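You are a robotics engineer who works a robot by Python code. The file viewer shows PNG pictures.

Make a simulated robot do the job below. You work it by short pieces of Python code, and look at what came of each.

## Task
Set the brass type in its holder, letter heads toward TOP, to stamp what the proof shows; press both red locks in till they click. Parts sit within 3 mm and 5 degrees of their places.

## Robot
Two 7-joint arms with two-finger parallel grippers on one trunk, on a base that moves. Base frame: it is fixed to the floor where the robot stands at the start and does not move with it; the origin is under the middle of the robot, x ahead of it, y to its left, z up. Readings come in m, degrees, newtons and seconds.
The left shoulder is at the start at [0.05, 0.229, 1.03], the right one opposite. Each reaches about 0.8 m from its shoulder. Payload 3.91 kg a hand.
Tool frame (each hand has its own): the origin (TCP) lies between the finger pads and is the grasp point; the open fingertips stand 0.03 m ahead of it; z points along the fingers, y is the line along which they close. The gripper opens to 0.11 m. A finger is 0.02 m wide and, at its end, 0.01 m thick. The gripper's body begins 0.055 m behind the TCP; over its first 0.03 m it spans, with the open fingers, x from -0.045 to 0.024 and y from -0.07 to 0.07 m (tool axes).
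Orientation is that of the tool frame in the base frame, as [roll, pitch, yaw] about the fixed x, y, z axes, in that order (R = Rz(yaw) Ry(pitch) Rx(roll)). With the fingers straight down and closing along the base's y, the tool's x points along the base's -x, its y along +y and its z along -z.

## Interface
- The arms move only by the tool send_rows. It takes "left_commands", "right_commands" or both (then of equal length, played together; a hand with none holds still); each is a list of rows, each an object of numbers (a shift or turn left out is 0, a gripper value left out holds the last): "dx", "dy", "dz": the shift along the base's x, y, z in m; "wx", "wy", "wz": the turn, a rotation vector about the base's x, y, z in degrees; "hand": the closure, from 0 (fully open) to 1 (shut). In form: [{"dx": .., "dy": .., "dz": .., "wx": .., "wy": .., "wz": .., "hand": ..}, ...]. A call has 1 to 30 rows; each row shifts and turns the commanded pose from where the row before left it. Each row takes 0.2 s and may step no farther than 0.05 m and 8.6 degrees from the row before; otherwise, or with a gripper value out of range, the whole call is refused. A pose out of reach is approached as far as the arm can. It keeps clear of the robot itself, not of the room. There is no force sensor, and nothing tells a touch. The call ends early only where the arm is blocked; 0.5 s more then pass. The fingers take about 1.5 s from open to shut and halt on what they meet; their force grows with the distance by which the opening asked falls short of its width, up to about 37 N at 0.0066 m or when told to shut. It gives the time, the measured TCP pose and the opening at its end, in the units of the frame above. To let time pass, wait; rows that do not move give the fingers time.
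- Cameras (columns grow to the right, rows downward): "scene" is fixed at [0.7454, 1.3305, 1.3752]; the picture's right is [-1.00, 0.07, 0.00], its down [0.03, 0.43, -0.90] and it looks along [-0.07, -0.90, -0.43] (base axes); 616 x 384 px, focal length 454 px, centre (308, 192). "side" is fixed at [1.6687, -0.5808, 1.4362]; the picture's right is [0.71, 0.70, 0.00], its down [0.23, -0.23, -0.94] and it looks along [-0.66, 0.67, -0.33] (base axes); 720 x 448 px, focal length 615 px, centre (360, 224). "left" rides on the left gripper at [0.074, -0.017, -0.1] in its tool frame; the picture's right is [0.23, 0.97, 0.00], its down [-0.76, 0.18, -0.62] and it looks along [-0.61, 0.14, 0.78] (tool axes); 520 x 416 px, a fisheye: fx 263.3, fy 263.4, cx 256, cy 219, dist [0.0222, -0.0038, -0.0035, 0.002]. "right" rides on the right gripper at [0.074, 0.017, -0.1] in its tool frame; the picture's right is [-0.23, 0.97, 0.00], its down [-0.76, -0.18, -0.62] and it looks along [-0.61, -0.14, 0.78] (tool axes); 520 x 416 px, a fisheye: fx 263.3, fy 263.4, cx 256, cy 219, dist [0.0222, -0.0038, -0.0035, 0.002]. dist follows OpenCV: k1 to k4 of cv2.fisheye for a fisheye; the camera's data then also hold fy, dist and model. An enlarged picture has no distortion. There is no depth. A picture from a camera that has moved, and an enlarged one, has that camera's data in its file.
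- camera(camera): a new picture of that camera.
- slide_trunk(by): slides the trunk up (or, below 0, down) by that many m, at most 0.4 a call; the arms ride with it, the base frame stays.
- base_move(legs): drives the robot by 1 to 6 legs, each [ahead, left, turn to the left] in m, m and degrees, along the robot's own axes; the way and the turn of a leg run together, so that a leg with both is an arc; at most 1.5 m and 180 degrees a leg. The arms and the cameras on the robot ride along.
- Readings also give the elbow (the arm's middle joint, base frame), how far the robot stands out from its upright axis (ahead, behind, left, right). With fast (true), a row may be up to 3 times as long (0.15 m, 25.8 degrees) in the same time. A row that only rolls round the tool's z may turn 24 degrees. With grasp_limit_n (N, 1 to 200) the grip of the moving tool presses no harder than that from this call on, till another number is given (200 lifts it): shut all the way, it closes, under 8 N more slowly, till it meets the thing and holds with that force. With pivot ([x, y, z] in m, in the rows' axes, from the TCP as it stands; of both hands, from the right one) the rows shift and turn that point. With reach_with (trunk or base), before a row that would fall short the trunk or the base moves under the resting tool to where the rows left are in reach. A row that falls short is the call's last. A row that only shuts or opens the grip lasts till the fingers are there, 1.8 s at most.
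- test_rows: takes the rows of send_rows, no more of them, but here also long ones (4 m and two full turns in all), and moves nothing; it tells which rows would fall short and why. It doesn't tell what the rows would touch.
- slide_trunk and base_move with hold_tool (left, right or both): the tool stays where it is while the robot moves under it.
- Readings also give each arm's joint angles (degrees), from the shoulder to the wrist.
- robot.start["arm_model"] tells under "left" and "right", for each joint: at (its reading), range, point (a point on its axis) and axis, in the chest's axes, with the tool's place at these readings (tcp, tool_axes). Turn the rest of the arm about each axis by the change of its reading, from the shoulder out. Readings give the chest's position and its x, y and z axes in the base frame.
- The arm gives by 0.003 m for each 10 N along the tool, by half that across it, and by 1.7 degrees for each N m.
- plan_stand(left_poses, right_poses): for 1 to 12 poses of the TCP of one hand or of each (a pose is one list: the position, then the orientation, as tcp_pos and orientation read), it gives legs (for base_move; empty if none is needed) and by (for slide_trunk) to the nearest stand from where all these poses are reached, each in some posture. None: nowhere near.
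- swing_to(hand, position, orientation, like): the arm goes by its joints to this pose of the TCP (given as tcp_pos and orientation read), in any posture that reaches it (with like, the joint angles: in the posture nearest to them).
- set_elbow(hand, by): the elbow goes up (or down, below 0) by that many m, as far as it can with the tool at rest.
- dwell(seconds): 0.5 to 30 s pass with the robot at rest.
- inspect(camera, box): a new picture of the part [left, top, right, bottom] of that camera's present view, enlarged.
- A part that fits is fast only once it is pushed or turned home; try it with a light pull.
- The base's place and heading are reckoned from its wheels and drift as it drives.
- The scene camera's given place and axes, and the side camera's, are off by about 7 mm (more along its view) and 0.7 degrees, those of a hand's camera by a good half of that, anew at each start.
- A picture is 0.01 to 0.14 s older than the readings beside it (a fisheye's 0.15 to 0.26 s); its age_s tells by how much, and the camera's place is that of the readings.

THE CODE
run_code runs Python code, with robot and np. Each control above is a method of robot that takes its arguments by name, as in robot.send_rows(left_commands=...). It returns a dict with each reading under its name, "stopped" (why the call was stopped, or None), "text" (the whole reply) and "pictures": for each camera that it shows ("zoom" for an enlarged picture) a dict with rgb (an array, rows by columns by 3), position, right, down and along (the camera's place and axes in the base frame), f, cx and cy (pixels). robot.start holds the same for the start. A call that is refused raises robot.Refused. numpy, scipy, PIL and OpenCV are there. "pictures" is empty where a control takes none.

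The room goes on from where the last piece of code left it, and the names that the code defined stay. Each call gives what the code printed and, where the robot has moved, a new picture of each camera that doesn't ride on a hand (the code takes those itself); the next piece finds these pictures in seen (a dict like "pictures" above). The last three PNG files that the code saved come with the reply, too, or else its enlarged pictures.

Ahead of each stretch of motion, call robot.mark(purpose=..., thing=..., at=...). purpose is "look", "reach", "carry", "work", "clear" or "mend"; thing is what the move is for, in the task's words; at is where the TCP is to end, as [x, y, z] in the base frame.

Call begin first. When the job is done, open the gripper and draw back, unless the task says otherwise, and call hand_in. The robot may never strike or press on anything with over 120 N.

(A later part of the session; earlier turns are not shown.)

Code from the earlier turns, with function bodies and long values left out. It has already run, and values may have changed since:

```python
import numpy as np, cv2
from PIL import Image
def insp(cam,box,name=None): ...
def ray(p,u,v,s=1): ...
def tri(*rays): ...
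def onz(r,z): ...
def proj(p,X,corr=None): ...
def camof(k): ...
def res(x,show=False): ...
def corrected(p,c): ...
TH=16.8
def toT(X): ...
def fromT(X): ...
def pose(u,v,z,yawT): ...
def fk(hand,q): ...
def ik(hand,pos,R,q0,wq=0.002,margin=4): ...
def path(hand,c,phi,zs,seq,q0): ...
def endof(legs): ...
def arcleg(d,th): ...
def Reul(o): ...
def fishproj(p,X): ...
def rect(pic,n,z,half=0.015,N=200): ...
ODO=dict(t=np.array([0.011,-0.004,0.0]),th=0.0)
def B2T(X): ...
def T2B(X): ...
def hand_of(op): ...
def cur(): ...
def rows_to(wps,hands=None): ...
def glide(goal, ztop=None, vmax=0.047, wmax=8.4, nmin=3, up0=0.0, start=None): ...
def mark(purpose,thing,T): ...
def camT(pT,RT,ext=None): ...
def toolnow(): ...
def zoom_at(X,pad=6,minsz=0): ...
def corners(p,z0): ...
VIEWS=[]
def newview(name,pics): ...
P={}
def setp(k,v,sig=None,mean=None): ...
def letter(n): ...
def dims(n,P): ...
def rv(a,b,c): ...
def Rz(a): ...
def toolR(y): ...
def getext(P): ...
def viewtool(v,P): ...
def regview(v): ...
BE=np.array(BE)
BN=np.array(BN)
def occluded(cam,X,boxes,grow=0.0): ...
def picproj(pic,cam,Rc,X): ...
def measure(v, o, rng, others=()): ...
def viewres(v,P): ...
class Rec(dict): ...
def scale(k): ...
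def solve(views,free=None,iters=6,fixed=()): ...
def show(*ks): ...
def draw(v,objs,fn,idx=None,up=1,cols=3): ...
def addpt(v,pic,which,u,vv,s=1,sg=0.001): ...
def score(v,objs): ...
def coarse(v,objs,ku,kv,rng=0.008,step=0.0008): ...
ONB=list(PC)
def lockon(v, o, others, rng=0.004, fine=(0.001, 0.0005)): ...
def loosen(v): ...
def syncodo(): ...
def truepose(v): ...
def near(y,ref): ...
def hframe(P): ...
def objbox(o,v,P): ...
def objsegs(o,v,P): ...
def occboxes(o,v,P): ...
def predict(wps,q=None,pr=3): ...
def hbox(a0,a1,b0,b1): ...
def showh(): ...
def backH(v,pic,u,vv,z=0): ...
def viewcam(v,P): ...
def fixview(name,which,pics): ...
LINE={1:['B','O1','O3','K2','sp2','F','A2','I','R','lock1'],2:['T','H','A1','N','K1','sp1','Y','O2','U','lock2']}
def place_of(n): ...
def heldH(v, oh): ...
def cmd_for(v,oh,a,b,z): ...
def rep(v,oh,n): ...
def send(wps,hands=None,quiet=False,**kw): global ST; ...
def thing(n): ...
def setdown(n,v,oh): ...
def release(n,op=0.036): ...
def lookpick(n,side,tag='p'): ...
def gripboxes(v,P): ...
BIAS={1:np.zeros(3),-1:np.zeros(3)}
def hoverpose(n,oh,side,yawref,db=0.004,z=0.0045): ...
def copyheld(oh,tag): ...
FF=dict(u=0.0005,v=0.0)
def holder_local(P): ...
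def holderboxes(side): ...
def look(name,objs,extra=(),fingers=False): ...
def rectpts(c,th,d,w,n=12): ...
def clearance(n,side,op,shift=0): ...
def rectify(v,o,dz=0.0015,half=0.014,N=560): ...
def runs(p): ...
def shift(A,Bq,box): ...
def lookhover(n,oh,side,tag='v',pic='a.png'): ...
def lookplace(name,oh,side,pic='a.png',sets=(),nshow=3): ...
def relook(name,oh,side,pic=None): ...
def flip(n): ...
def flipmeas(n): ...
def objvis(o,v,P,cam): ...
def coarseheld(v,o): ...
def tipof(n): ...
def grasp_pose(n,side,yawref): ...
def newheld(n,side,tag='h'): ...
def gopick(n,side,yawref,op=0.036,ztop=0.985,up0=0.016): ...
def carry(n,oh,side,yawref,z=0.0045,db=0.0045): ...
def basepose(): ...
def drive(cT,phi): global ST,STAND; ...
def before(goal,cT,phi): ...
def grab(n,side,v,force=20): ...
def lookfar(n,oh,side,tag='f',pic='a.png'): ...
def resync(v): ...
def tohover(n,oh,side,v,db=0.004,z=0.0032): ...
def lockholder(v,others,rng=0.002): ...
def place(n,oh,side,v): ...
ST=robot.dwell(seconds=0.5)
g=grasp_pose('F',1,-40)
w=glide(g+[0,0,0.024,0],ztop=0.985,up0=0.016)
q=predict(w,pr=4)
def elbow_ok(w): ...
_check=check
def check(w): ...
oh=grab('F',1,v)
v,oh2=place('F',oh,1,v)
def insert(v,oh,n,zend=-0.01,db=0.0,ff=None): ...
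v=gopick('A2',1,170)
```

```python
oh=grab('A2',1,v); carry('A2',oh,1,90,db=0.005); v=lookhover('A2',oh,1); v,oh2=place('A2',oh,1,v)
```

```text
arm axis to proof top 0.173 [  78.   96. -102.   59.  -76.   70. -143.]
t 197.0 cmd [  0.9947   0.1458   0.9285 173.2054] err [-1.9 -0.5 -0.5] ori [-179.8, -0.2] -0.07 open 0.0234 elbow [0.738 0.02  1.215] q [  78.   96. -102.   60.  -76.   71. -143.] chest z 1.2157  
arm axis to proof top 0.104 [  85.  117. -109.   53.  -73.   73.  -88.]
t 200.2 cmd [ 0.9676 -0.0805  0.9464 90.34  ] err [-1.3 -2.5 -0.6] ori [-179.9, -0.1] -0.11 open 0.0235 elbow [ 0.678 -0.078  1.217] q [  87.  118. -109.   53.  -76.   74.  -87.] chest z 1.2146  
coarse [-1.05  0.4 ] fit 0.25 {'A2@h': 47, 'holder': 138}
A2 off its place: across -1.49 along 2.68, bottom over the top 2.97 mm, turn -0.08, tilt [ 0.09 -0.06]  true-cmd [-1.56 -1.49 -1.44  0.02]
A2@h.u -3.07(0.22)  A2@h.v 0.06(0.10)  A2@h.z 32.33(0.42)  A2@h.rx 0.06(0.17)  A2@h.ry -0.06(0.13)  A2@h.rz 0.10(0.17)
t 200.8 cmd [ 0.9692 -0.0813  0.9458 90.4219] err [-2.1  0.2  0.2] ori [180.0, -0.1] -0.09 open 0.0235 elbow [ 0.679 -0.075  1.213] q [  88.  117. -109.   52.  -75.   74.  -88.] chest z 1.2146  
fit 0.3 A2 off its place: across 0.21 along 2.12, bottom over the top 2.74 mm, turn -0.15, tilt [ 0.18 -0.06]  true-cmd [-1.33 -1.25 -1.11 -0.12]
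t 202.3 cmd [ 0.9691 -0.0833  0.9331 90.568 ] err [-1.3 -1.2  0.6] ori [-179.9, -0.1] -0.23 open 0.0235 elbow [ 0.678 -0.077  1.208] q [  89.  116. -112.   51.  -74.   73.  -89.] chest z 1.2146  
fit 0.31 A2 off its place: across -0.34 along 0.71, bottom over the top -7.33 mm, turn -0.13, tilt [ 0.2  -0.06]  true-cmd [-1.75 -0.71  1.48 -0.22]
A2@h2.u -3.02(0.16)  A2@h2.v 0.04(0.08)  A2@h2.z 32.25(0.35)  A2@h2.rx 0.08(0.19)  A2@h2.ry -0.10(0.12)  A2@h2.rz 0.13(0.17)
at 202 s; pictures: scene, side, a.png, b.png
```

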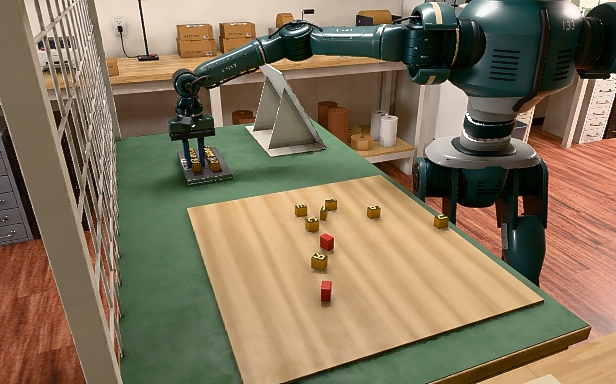

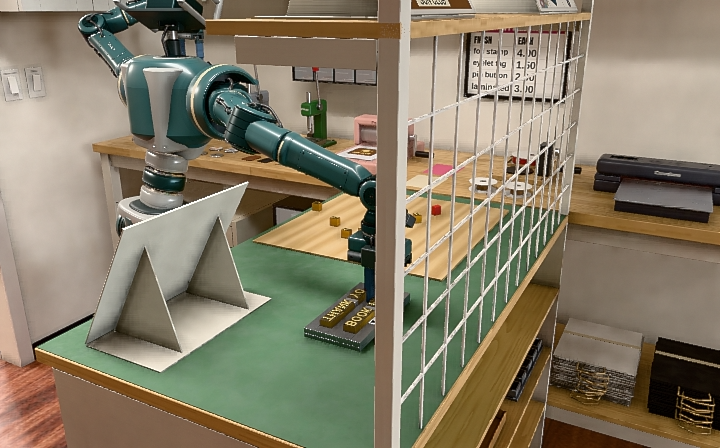

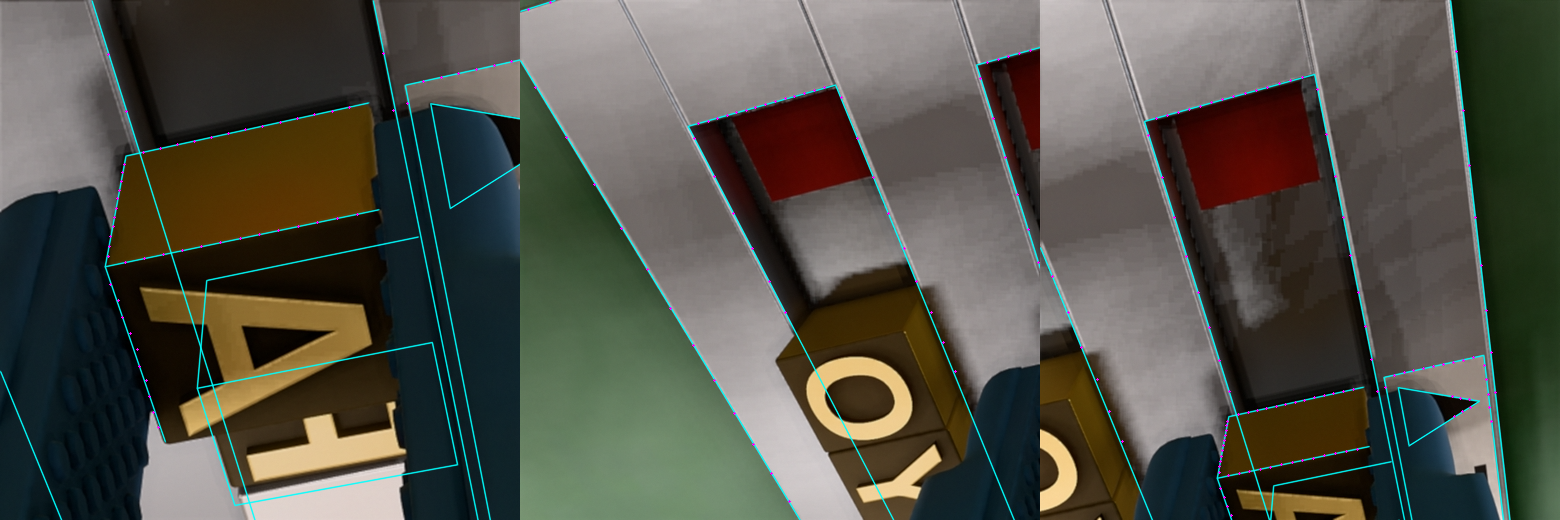

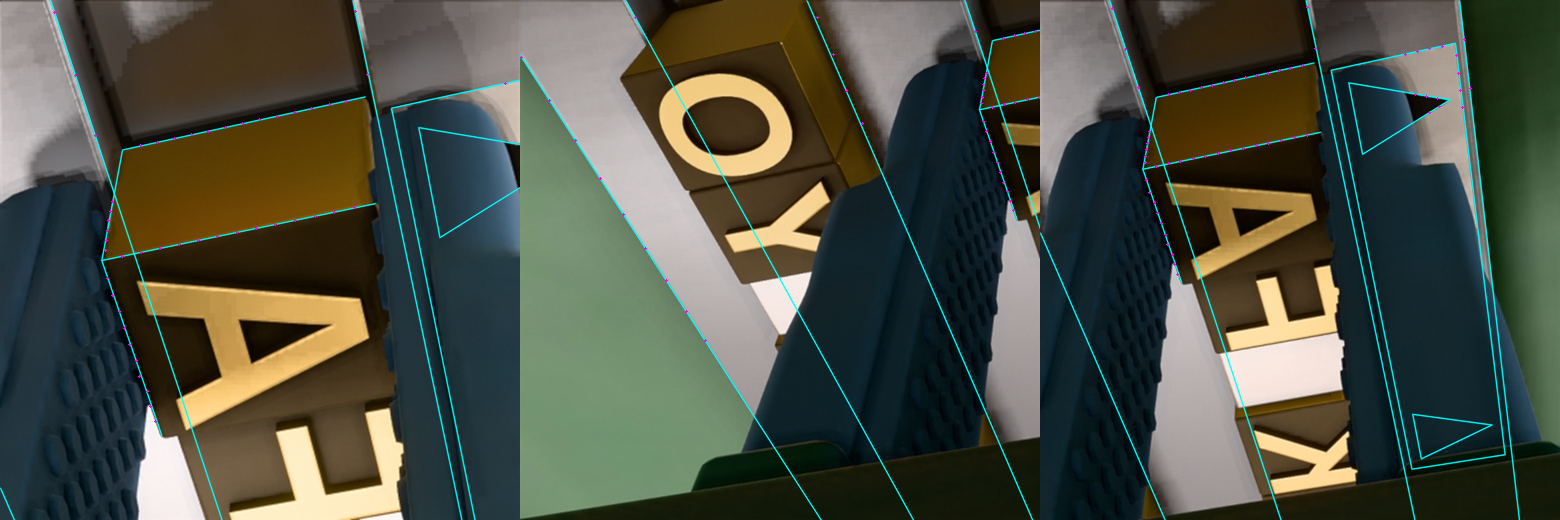

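```python
print(v['pics'][0]['age_s']); ST=robot.dwell(seconds=0.5); v=lookplace('A2y',oh2,1,pic='b.png')
```

```text
0.17
fit 0.31 A2 off its place: across -0.03 along 0.46, bottom over the top -9.04 mm, turn -0.11, tilt [ 0.13 -0.01]  true-cmd [-1.5  -0.9  -0.2  -0.21]
A2@h2.u -3.05(0.16)  A2@h2.v 0.04(0.08)  A2@h2.z 32.28(0.34)  A2@h2.rx 0.08(0.17)  A2@h2.ry -0.13(0.12)  A2@h2.rz 0.13(0.17)
at 203 s; pictures: scene, side, b.png
```

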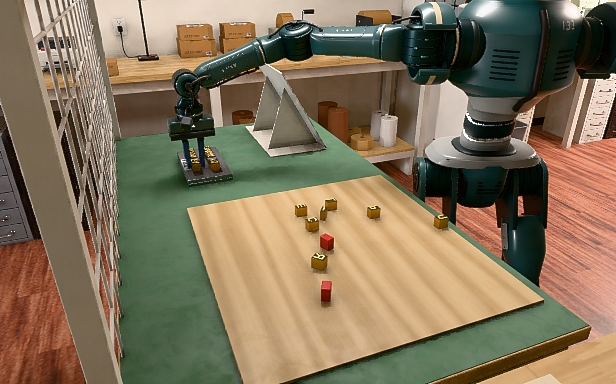

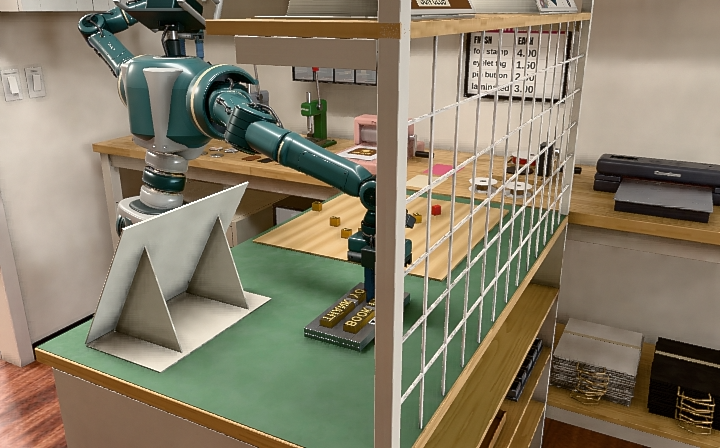

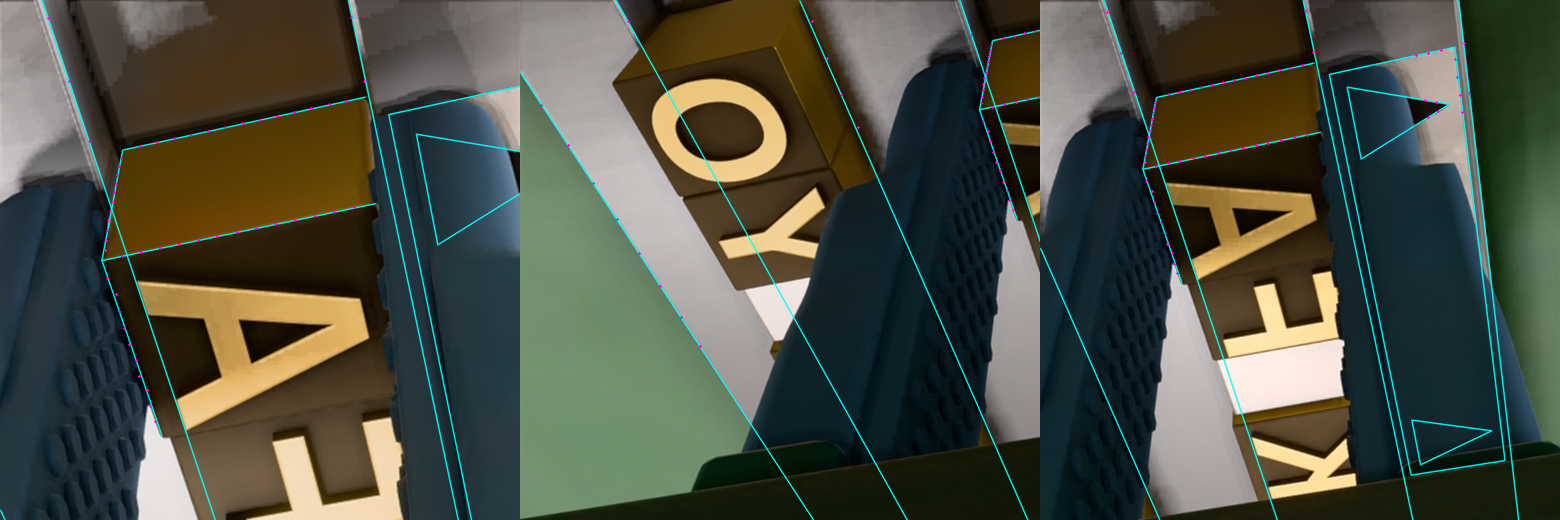

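```python
def insert(v,oh,n,zend=-0.01,db=0.0,ff=None):
    a,b=place_of(n); b+=db+FF['v']; now,_=heldH(v,oh); e=now[1]-b; ff=FF['u'] if ff is None else ff
    st=[(0.95,max(now[2]*0.6,min(now[2],0.0012)),0.5),(0.85,0.0003,0.7),(0.5,-0.003,0.9),(0.05,-0.0062,1),(0,-0.009,1),(0,zend,1),(0,zend,1),(0,zend,1)]
    return send([cmd_for(v,oh,a+ff*g,b+e*f,z) for f,z,g in st])
print(P['I.th'],clearance('I',1,0.032)); P['I.th']+=180; print(clearance('I',1,0.032)); P['I.th']-=180
setdown('A2',v,oh2); resync(v); release('A2',0.032); v=gopick('I',1,146,op=0.032); print(clearance('I',1,0.032))
```

```text
55.030234176077144 [(np.float64(3.3), 'L'), (np.float64(12.2), 'C')]
[(np.float64(11.3), 'C'), (np.float64(3.3), 'L')]
t 203.4 cmd [ 0.9676 -0.0842  0.9329 90.3618] err [ 0.3 -0.2  1.1] ori [180.0, -0.1] -0.03 open 0.0324 elbow [ 0.678 -0.077  1.208] q [  89.  116. -112.   51.  -74.   73.  -89.] chest z 1.2146  
arm axis to proof top 0.099 [ 75. 104. -92. 123. -96.  74. -56.]
t 206.3 cmd [  0.7458   0.2709   0.9525 145.0302] err [ 1.3 -0.5 -1. ] ori [-179.6, 0.1] 0.4 open 0.0324 elbow [ 0.726 -0.014  1.228] q [ 73. 104. -90. 122. -95.  74. -56.] chest z 1.2114  
fit 0.19 ['I', 'L', 'C'] pts 62 grasp-true [ -0.89  -0.68 -24.29   0.67] true-cmd [0.87 0.52 0.23 0.13]
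wI 11.80(0.04)  d 23.78(0.02)  h 21.48(0.04)  zb 885.44(0.24)  ex -6.66(0.14)  ey 1.37(0.09)  ez 3.73(0.22)  erx 0.30(0.02)  ery 0.43(0.02)  erz 0.17(0.05)
[(np.float64(3.0), 'L'), (np.float64(12.1), 'C')]
at 206 s; pictures: scene, side, p.png
```

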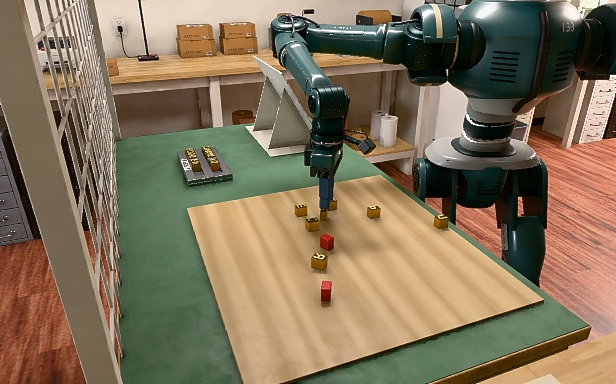

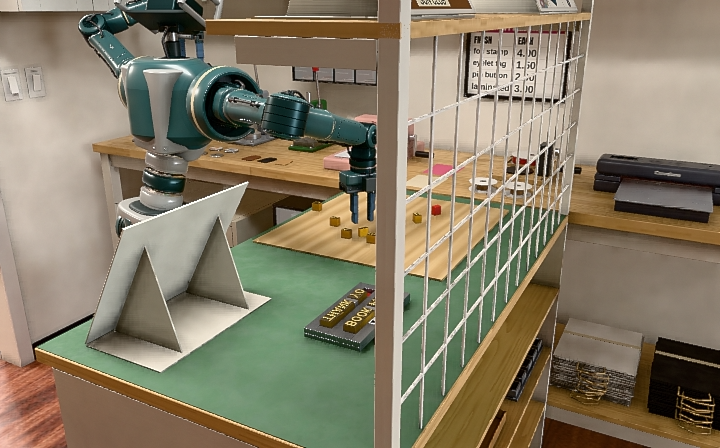

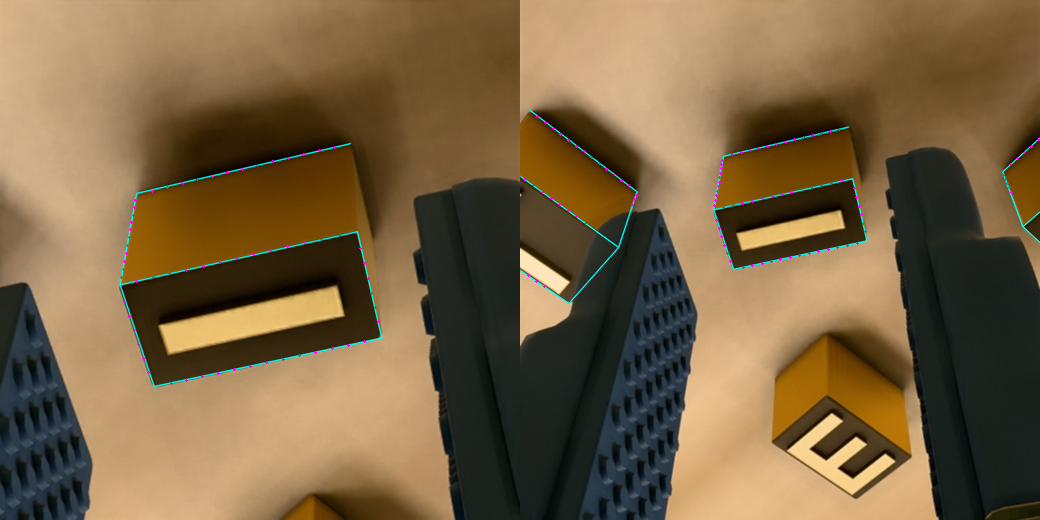

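```python
BIAS[1]=np.array([-0.0007,-0.0003,-0.0005])
oh=grab('I',1,v); carry('I',oh,1,90,db=0.005); v=lookhover('I',oh,1); v,oh2=place('I',oh,1,v)
```

```text
arm axis to proof top 0.158 [ 71. 103. -93. 122. -98.  69. -56.]
t 208.2 cmd [  0.746    0.2708   0.9284 145.8094] err [ 1.6 -0.3  0.4] ori [-179.8, 0.0] -0.0 open 0.0231 elbow [ 0.727 -0.011  1.227] q [ 70. 102. -92. 122. -98.  70. -56.] chest z 1.2114  
arm axis to proof top 0.104 [  84.  117. -107.   57.  -75.   73.  -84.]
t 211.2 cmd [ 0.9681 -0.061   0.9469 90.3371] err [-0.3 -1.7 -0.4] ori [-179.5, 0.2] -0.03 open 0.0231 elbow [ 0.682 -0.074  1.22 ] q [  85.  117. -108.   56.  -75.   74.  -84.] chest z 1.2125  
coarse [-0.15  0.4 ] fit 0.19 {'I@h': 54, 'holder': 103}
I off its place: across 0.12 along 4.57, bottom over the top 4.56 mm, turn -0.17, tilt [0.38 0.21]  true-cmd [-0.44 -0.64 -0.37 -0.05]
I@h.u -5.68(0.19)  I@h.v 0.12(0.08)  I@h.z 32.34(0.32)  I@h.rx -0.04(0.17)  I@h.ry -0.06(0.13)  I@h.rz 0.11(0.17)
t 212.9 cmd [ 0.9682 -0.0655  0.9323 90.5064] err [-1.2 -0.8  1.1] ori [-179.5, 0.2] -0.2 open 0.0231 elbow [ 0.681 -0.072  1.211] q [  87.  116. -111.   54.  -74.   72.  -85.] chest z 1.2125  
fit 0.21 I off its place: across -0.21 along -0.11, bottom over the top -9.74 mm, turn -0.15, tilt [0.25 0.33]  true-cmd [-0.91 -0.84 -0.13 -0.16]
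I@h2.u -5.66(0.17)  I@h2.v 0.11(0.08)  I@h2.z 32.31(0.33)  I@h2.rx -0.09(0.17)  I@h2.ry -0.18(0.12)  I@h2.rz 0.16(0.17)
at 213 s; pictures: scene, side, a.png, b.png
```

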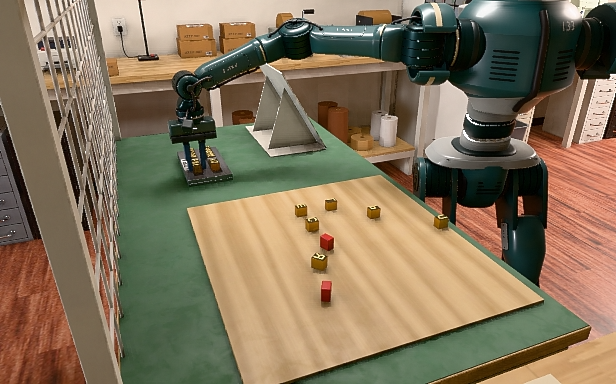

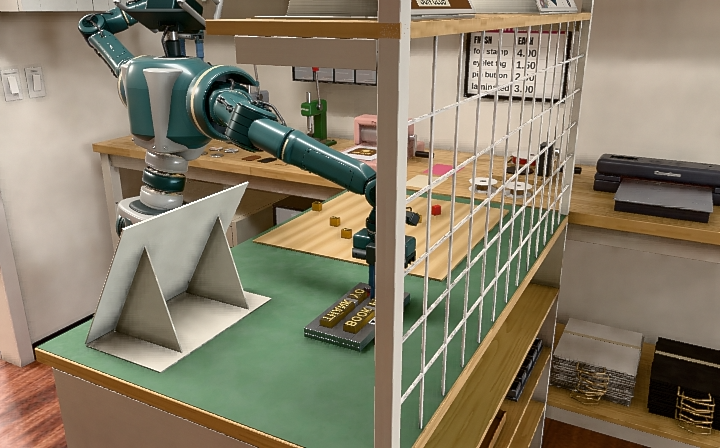

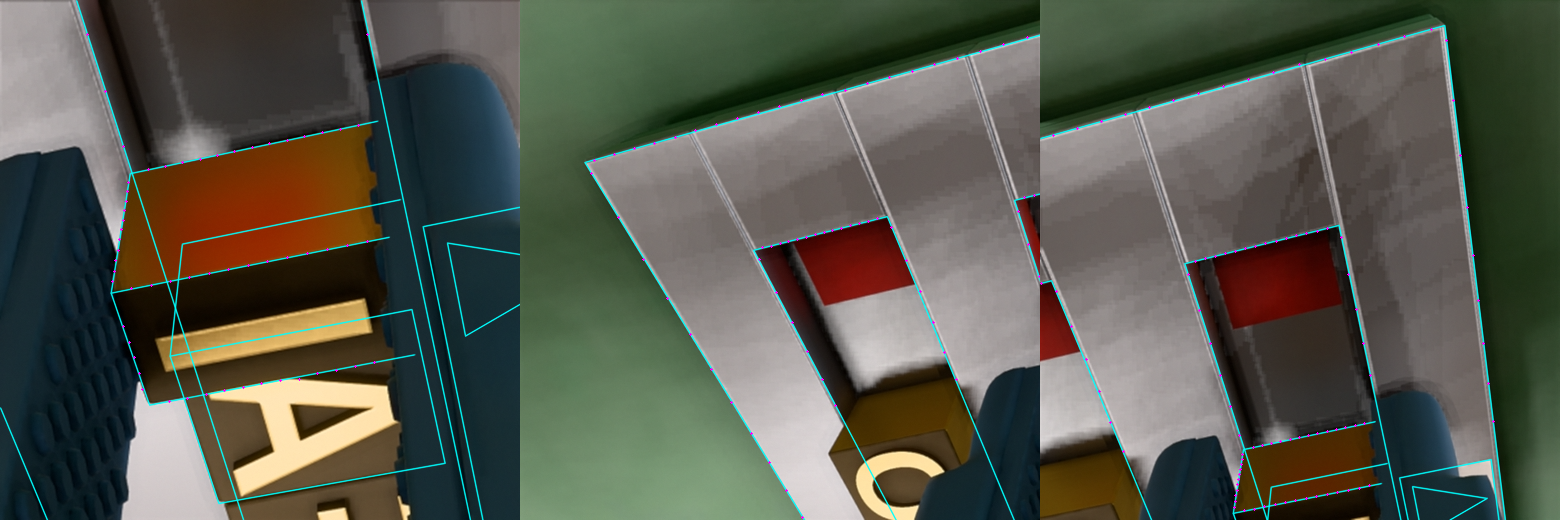

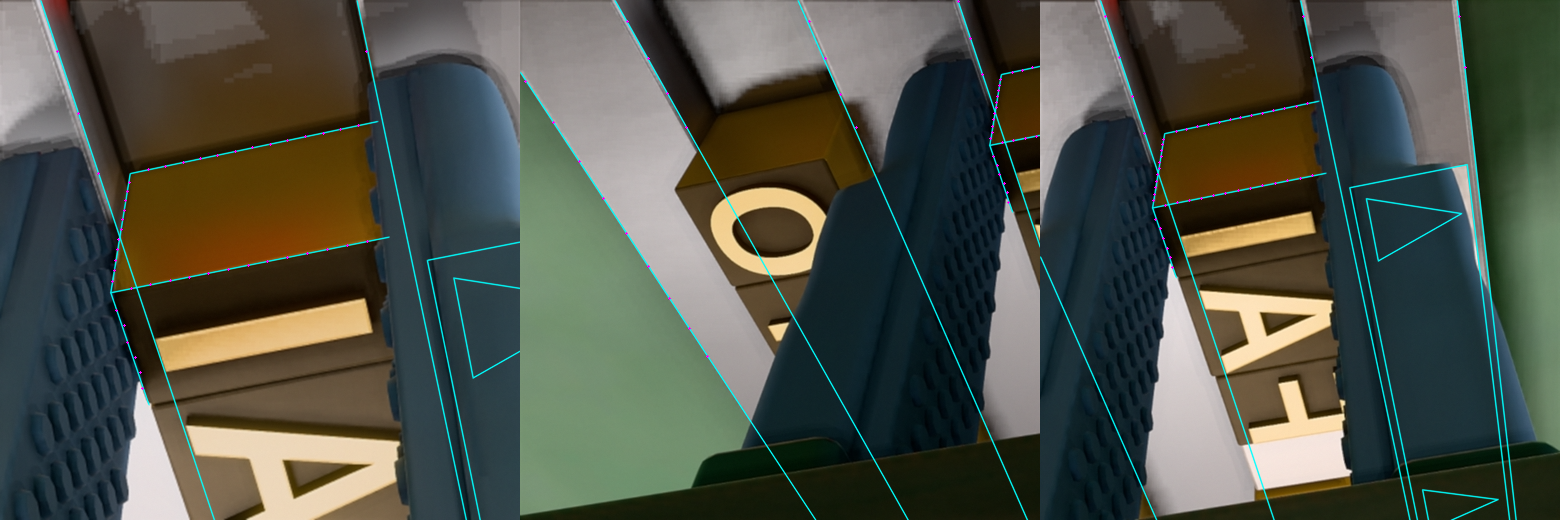

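```python
TILT=dict(w=np.zeros(3))
_rows_to=rows_to
def rows_to(wps,hands=None):
    rows,p,y=_rows_to(wps,hands)
    if len(rows)>8 and np.abs(TILT['w']).max()>0:
        # the hand's lean rides with its turn, so take it out in the first row that is clear of the holder
        k=2; w=Rz(sum(r['wz'] for r in rows[:k]))@TILT['w']; rows[k]['wx']=float(w[0]); rows[k]['wy']=float(w[1])
    return rows,p,y
def leanfix(views):
    z=np.mean([viewtool(q,P)[1][:,2] for q in views],0); w=np.degrees(np.cross(z,[0,0,-1])); TILT['w']=Rz(TH)@w; print('lean fix',w)
setdown('I',v,oh2); resync(v); release('I'); leanfix(VIEWS[-2:]); v=gopick('R',1,220); TILT['w']=np.zeros(3)
```

```text
t 213.5 cmd [ 0.9673 -0.0663  0.9322 90.3477] err [-0.2  0.   1.1] ori [-179.5, 0.0] 0.46 open 0.0362 elbow [ 0.681 -0.072  1.211] q [  87.  116. -111.   54.  -74.   72.  -86.] chest z 1.2125  
lean fix [ 0.1449 -0.3757  0.    ]
arm axis to proof top 0.103 [  78.   73.  -88.   85.  -93.   81. -139.]
t 217.8 cmd [  0.8275   0.4293   0.9524 220.7158] err [0.7 0.3 1.7] ori [179.8, -0.1] 0.29 open 0.0362 elbow [0.763 0.14  1.192] q [  77.   73.  -86.   85.  -93.   81. -140.] chest z 1.2132  
fit 0.5 ['R', 'lock1', 'lock2'] pts 67 grasp-true [  0.02  -0.49 -25.09  -0.55] true-cmd [0.12 0.5  1.1  0.47]
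wR 18.03(0.04)  d 23.78(0.02)  h 21.48(0.04)  zb 885.43(0.23)  ex -6.63(0.14)  ey 1.34(0.09)  ez 3.72(0.22)  erx 0.29(0.02)  ery 0.42(0.02)  erz 0.16(0.05)
at 218 s; pictures: scene, side, p.png
```

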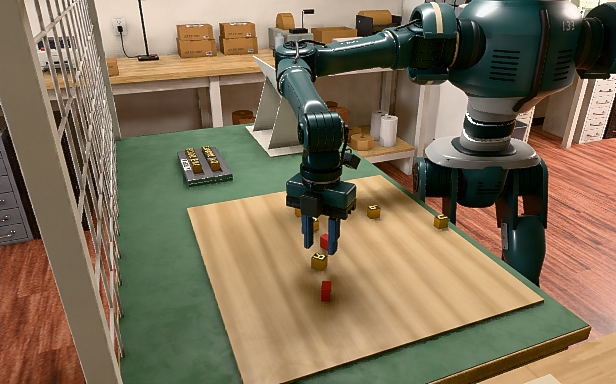

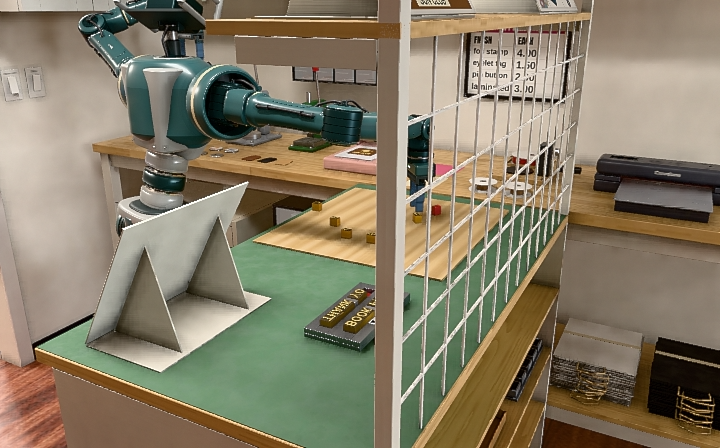

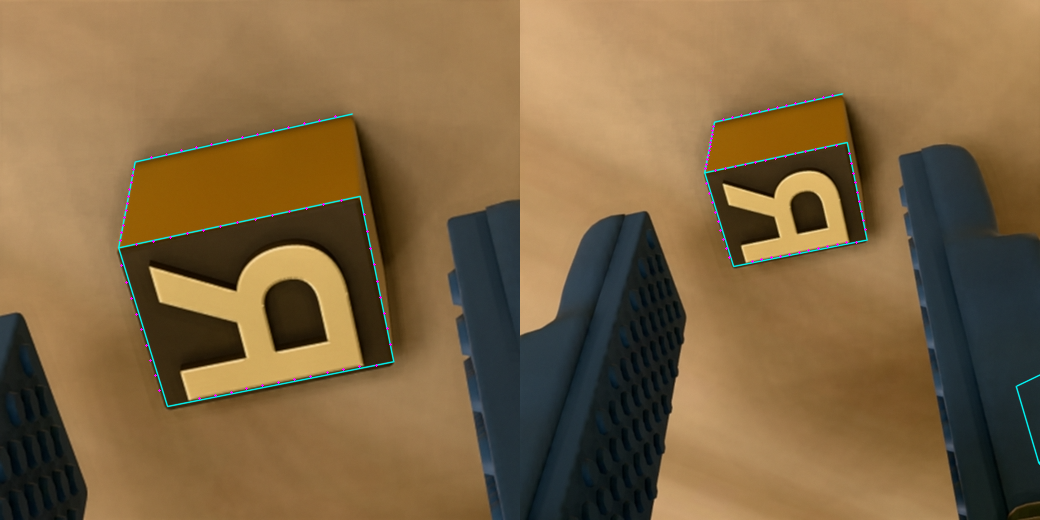

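```python
for q in VIEWS:
    for k in ('lock1','lock2'): q['meas'].pop(k,None)
setp('rl',0.0015,0.0005); setp('dl',0.0238,0.001); setp('wlock',0.016,0.001); setp('hl',0.0255,0.001)
_objsegs=objsegs; _objvis2=objvis
def objsegs(o,v,P):
    if 'lock' not in o or v['name']=='tmp': return _objsegs(o,v,P)
    c,R,D=objbox(o,v,P); r=P['rl']; S=(BE*(D-2*r))@R.T+c; cam=viewcam(v,P)[0]
    n=np.cross(S[:,1]-S[:,0],S.mean(1)-cam); n/=np.linalg.norm(n,axis=1)[:,None]; out=BN.sum(1)@R.T
    n*=np.sign((n*out).sum(1))[:,None]; return S+r*n[:,None]
def objvis(o,v,P,cam):
    if 'lock' not in o: return _objvis2(o,v,P,cam)
    c,R,D=objbox(o,v,P); S=(BE*(D-2*P['rl']))@R.T+c; d=cam-S.mean(1); d/=np.linalg.norm(d,axis=1)[:,None]
    f=np.einsum('ijk,ik->ij',BN@R.T,d); ok=f[:,0]*f[:,1]<0
    if '@h' in o: ok=ok&~(BE[:,:,0].min(1)>0)
    return ok,np.where(BE[:,:,2].max(1)<0,0.5,1.0)
byname={q['name']:q for q in VIEWS}; cand=[]
for nm in ('Hp','Yp','O2p','Rp','S0'):
    q=byname[nm]
    for k in('lock1','lock2'):
        cam,Rc=viewcam(q,P); X=objsegs(k,q,P).reshape(-1,3)
        for i,pic in enumerate(q['pics']):
            uv,z=picproj(pic,cam,Rc,X)
            if (uv>5).all() and (uv<min(pic['rgb'].shape[:2])-5).all(): cand.append((q,k,i)); break
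for it in range(2):
    for q,k,i in cand: lockon(q,k,ONB,rng=0.002 if it==0 else 0,fine=(0.0008,0.0005))
    r=solve(VIEWS,iters=8)
print(r[-1]); show('dl','wlock','hl','rl'); syncodo()
ims=[]
for q,k,i in cand:
    draw(q,[k],'t.png',idx=[i]); ims.append(cv2.resize(np.array(Image.open('t.png')),(520,520)))
while len(ims)%3: ims.append(ims[0]*0)
Image.fromarray(np.vstack([np.hstack(ims[i:i+3]) for i in range(0,len(ims),3)])).save('a.png')
for l in (1,2):
    n=LINE[l][8]; print(l,'room left for lock',(P['Hl%d'%l]-place_of(n)[1]-P['w'+letter(n)]/2)*1e3,'slack',(2*P['Hl%d'%l]-sum(P['w'+letter(m)] for m in LINE[l]))*1e3)
```

```text
0.28
dl 23.94(0.09)  wlock 15.89(0.04)  hl 25.95(0.10)  rl 2.15(0.12)
1 room left for lock 17.750650684462933 slack 4.6031357559413735
2 room left for lock 17.60166702891703 slack 4.454152100395486
at 218 s; pictures: t.png, a.png
```

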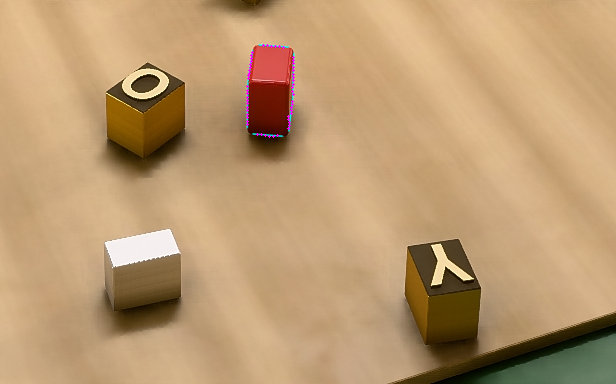

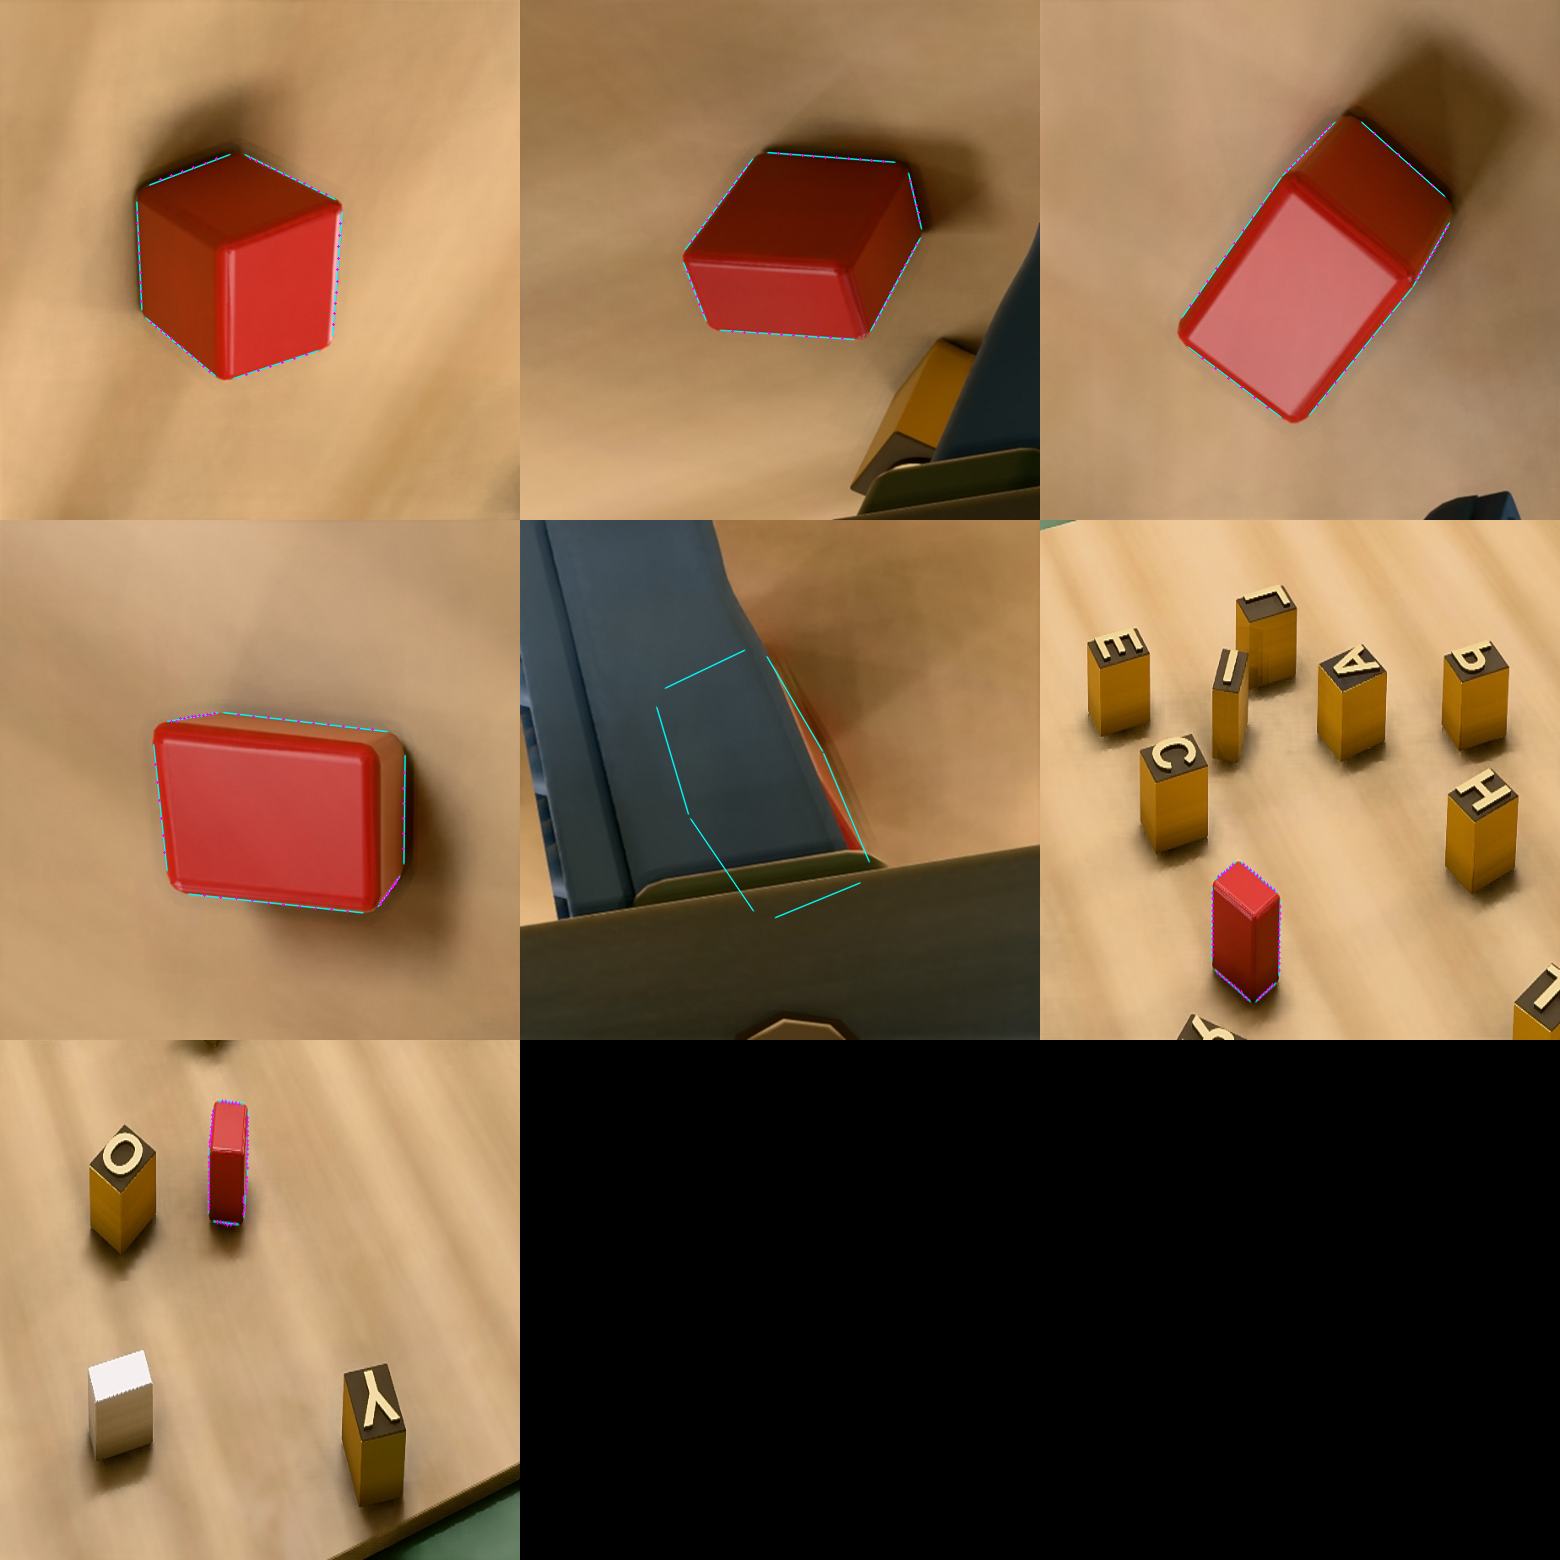

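```python
resync(v); FF['v']=-0.0004
oh=grab('R',1,v); carry('R',oh,1,90,db=0.005); v=lookhover('R',oh,1); v,oh2=place('R',oh,1,v)
print('room',(P['Hl1']-heldH(v,oh2)[0][1]-P['wR']/2)*1e3)
```

```text
arm axis to proof top 0.276 [  75.   72.  -87.   84.  -93.   78. -139.]
t 219.9 cmd [  0.8275   0.4292   0.9285 220.6088] err [-0.8 -2.1 -0.7] ori [179.9, -0.1] -0.2 open 0.0233 elbow [0.762 0.145 1.181] q [  74.   72.  -87.   84.  -93.   78. -139.] chest z 1.2132  
arm axis to proof top 0.108 [  83.  117. -107.   59.  -75.   73.  -81.]
t 224.2 cmd [ 0.9679 -0.049   0.947  90.3444] err [ 0.2 -0.3 -1.4] ori [179.5, -0.2] 0.16 open 0.0233 elbow [ 0.677 -0.073  1.22 ] q [  85.  117. -107.   59.  -76.   73.  -82.] chest z 1.2136  
coarse [-0.   0.4] fit 0.22 {'R@h': 46, 'holder': 90}
R off its place: across 0.89 along 6.20, bottom over the top 4.92 mm, turn 0.38, tilt [-0.47 -0.12]  true-cmd [-0.32  0.86  0.42  0.31]
R@h.u -2.66(0.21)  R@h.v 0.11(0.10)  R@h.z 32.72(0.42)  R@h.rx 0.04(0.17)  R@h.ry -0.08(0.13)  R@h.rz -0.06(0.17)
t 224.9 cmd [ 0.9674 -0.0508  0.9444 89.9725] err [0.2 0.3 0.5] ori [179.7, -0.2] -0.06 open 0.0233 elbow [ 0.677 -0.076  1.218] q [  85.  117. -107.   58.  -76.   72.  -81.] chest z 1.2136  
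fit 0.29 R off its place: across 0.60 along 4.07, bottom over the top 2.11 mm, turn -0.24, tilt [-0.4  -0.17]  true-cmd [0.07 0.56 0.13 0.07]
t 226.6 cmd [ 0.9669 -0.0553  0.9323 90.2089] err [-0.8  1.   0.2] ori [179.5, -0.3] -0.3 open 0.0233 elbow [ 0.679 -0.073  1.214] q [  86.  117. -110.   57.  -75.   71.  -82.] chest z 1.2136  
fit 0.26 R off its place: across 0.08 along -0.10, bottom over the top -9.14 mm, turn -0.12, tilt [-0.5   0.02]  true-cmd [-0.02  0.93  1.   -0.06]
R@h2.u -2.70(0.16)  R@h2.v 0.09(0.08)  R@h2.z 32.74(0.35)  R@h2.rx 0.07(0.19)  R@h2.ry -0.28(0.12)  R@h2.rz -0.07(0.17)
room 17.800984262946983
at 227 s; pictures: scene, side, a.png, b.png
```

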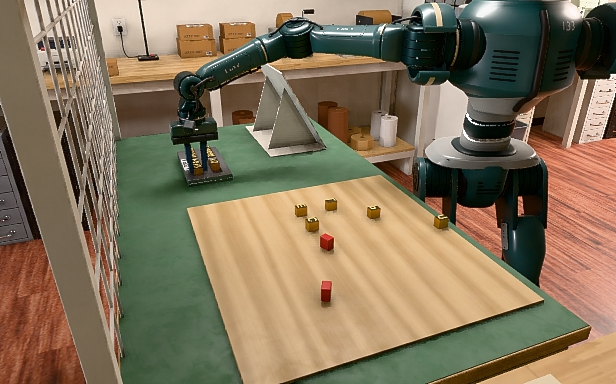

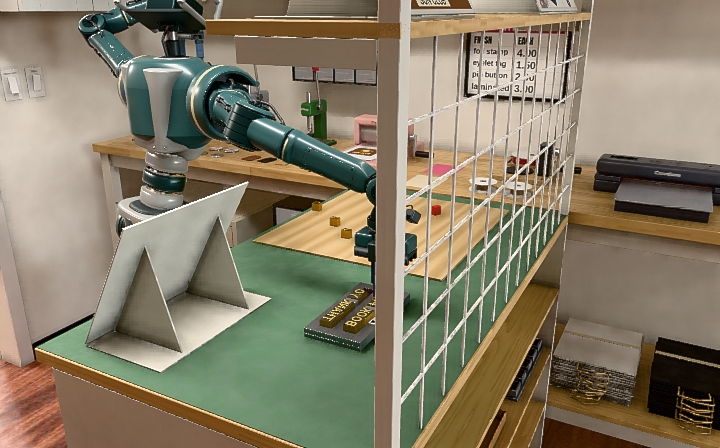

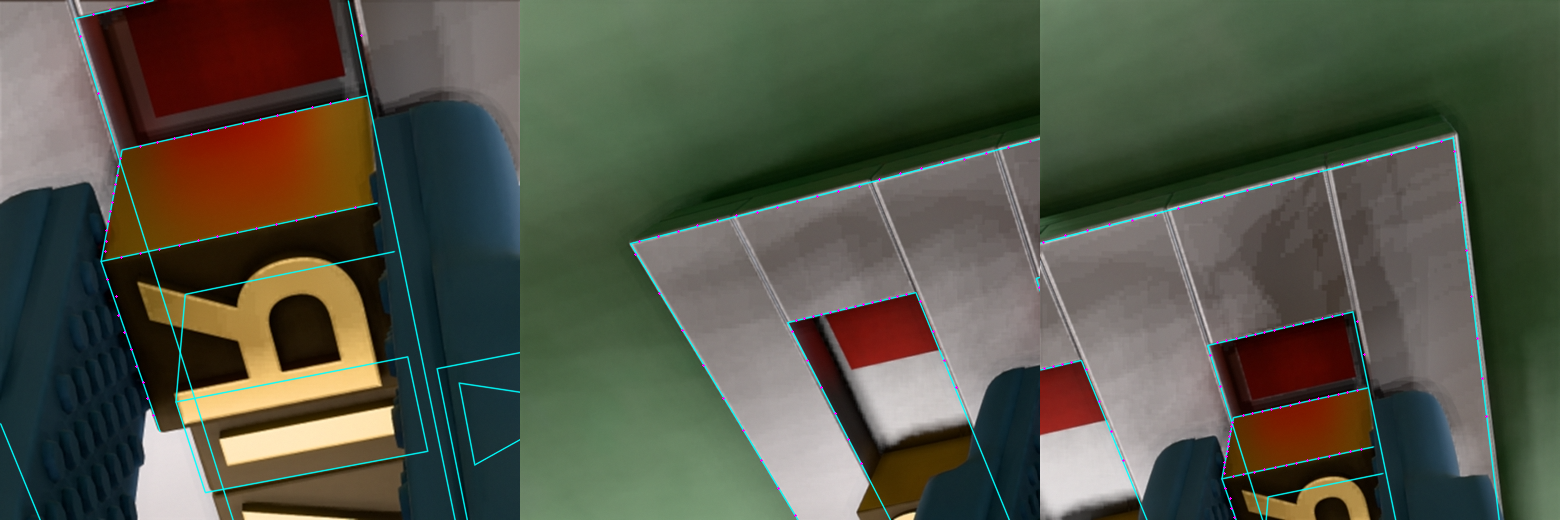

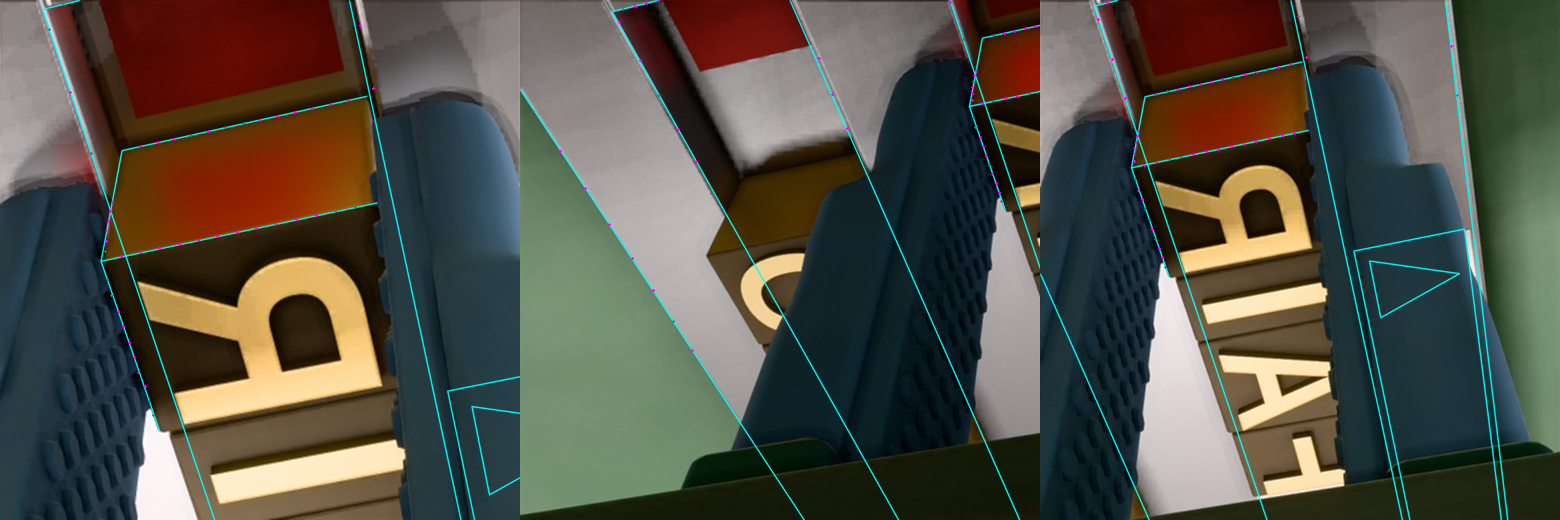

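```python
setdown('R',v,oh2); resync(v)
g=grasp_pose('U',1,270); w=glide(g+[0,0,0.024,0],ztop=0.985,up0=0.016); print(len(w)); q=predict(w,pr=4); check(w)
release('R'); leanfix(VIEWS[-2:]); TILT['w']*=0.6; v=gopick('U',1,270); TILT['w']=np.zeros(3)
```

```text
25
[ 0.967 -0.054  0.947 90.149] [  85.  117. -107.   57.  -76.   73.  -82.] 0.0 [ 0.6783 -0.0738  1.2195]
[  0.899   0.016   0.985 118.871] [ 79. 128. -96.  89. -82.  76. -90.] 0.0 [ 0.635  -0.1094  1.2464]
[  0.822   0.095   0.985 151.239] [  78.  131.  -94.  112.  -87.   75. -101.] 0.0 [ 0.6232 -0.1166  1.2527]
[  0.746   0.174   0.985 183.606] [  77.  125.  -92.  129.  -92.   76. -110.] 0.0 [ 0.6468 -0.0998  1.2507]
[  0.669   0.253   0.985 215.974] [  80.  109.  -91.  140.  -96.   80. -115.] 0.2 [ 0.7055 -0.0408  1.2285]
[  0.593   0.332   0.984 248.342] [ 130.   79. -143.  140.  -94.   77. -121.] 4.6 [0.7594 0.0949 1.2465]
[  0.537   0.389   0.952 271.963] [ 117.   53. -138.  135.  -96.   61. -126.] 0.0 [0.7426 0.2266 1.2897]
arm axis to proof top 0.106 [ 117.   53. -138.  135.  -96.   61. -126.]
t 227.4 cmd [ 0.9669 -0.0544  0.9333 90.1489] err [ 0.3 -2.1 -1.7] ori [179.5, -0.2] -0.24 open 0.0364 elbow [ 0.681 -0.073  1.215] q [  86.  117. -110.   57.  -75.   71.  -83.] chest z 1.2136  
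lean fix [-0.2522  0.509   0.    ]
arm axis to proof top 0.106 [ 116.   54. -136.  135.  -97.   62. -126.]
t 232.8 cmd [  0.5371   0.3895   0.9525 271.963 ] err [-0.4 -2.4 -0.8] ori [-179.6, 0.0] -0.25 open 0.0364 elbow [0.758 0.188 1.166] q [  74.   63.  -89.  135. -105.   86. -130.] chest z 1.2136  
fit 0.18 ['U'] pts 68 grasp-true [  0.78   1.22 -24.55   0.42] true-cmd [-0.88 -1.38  0.53 -0.35]
wU 17.26(0.04)  d 23.78(0.02)  h 21.49(0.03)  zb 885.46(0.23)  ex -6.62(0.13)  ey 1.33(0.08)  ez 3.68(0.21)  erx 0.29(0.02)  ery 0.42(0.02)  erz 0.15(0.05)
at 233 s; pictures: scene, side, p.png
```

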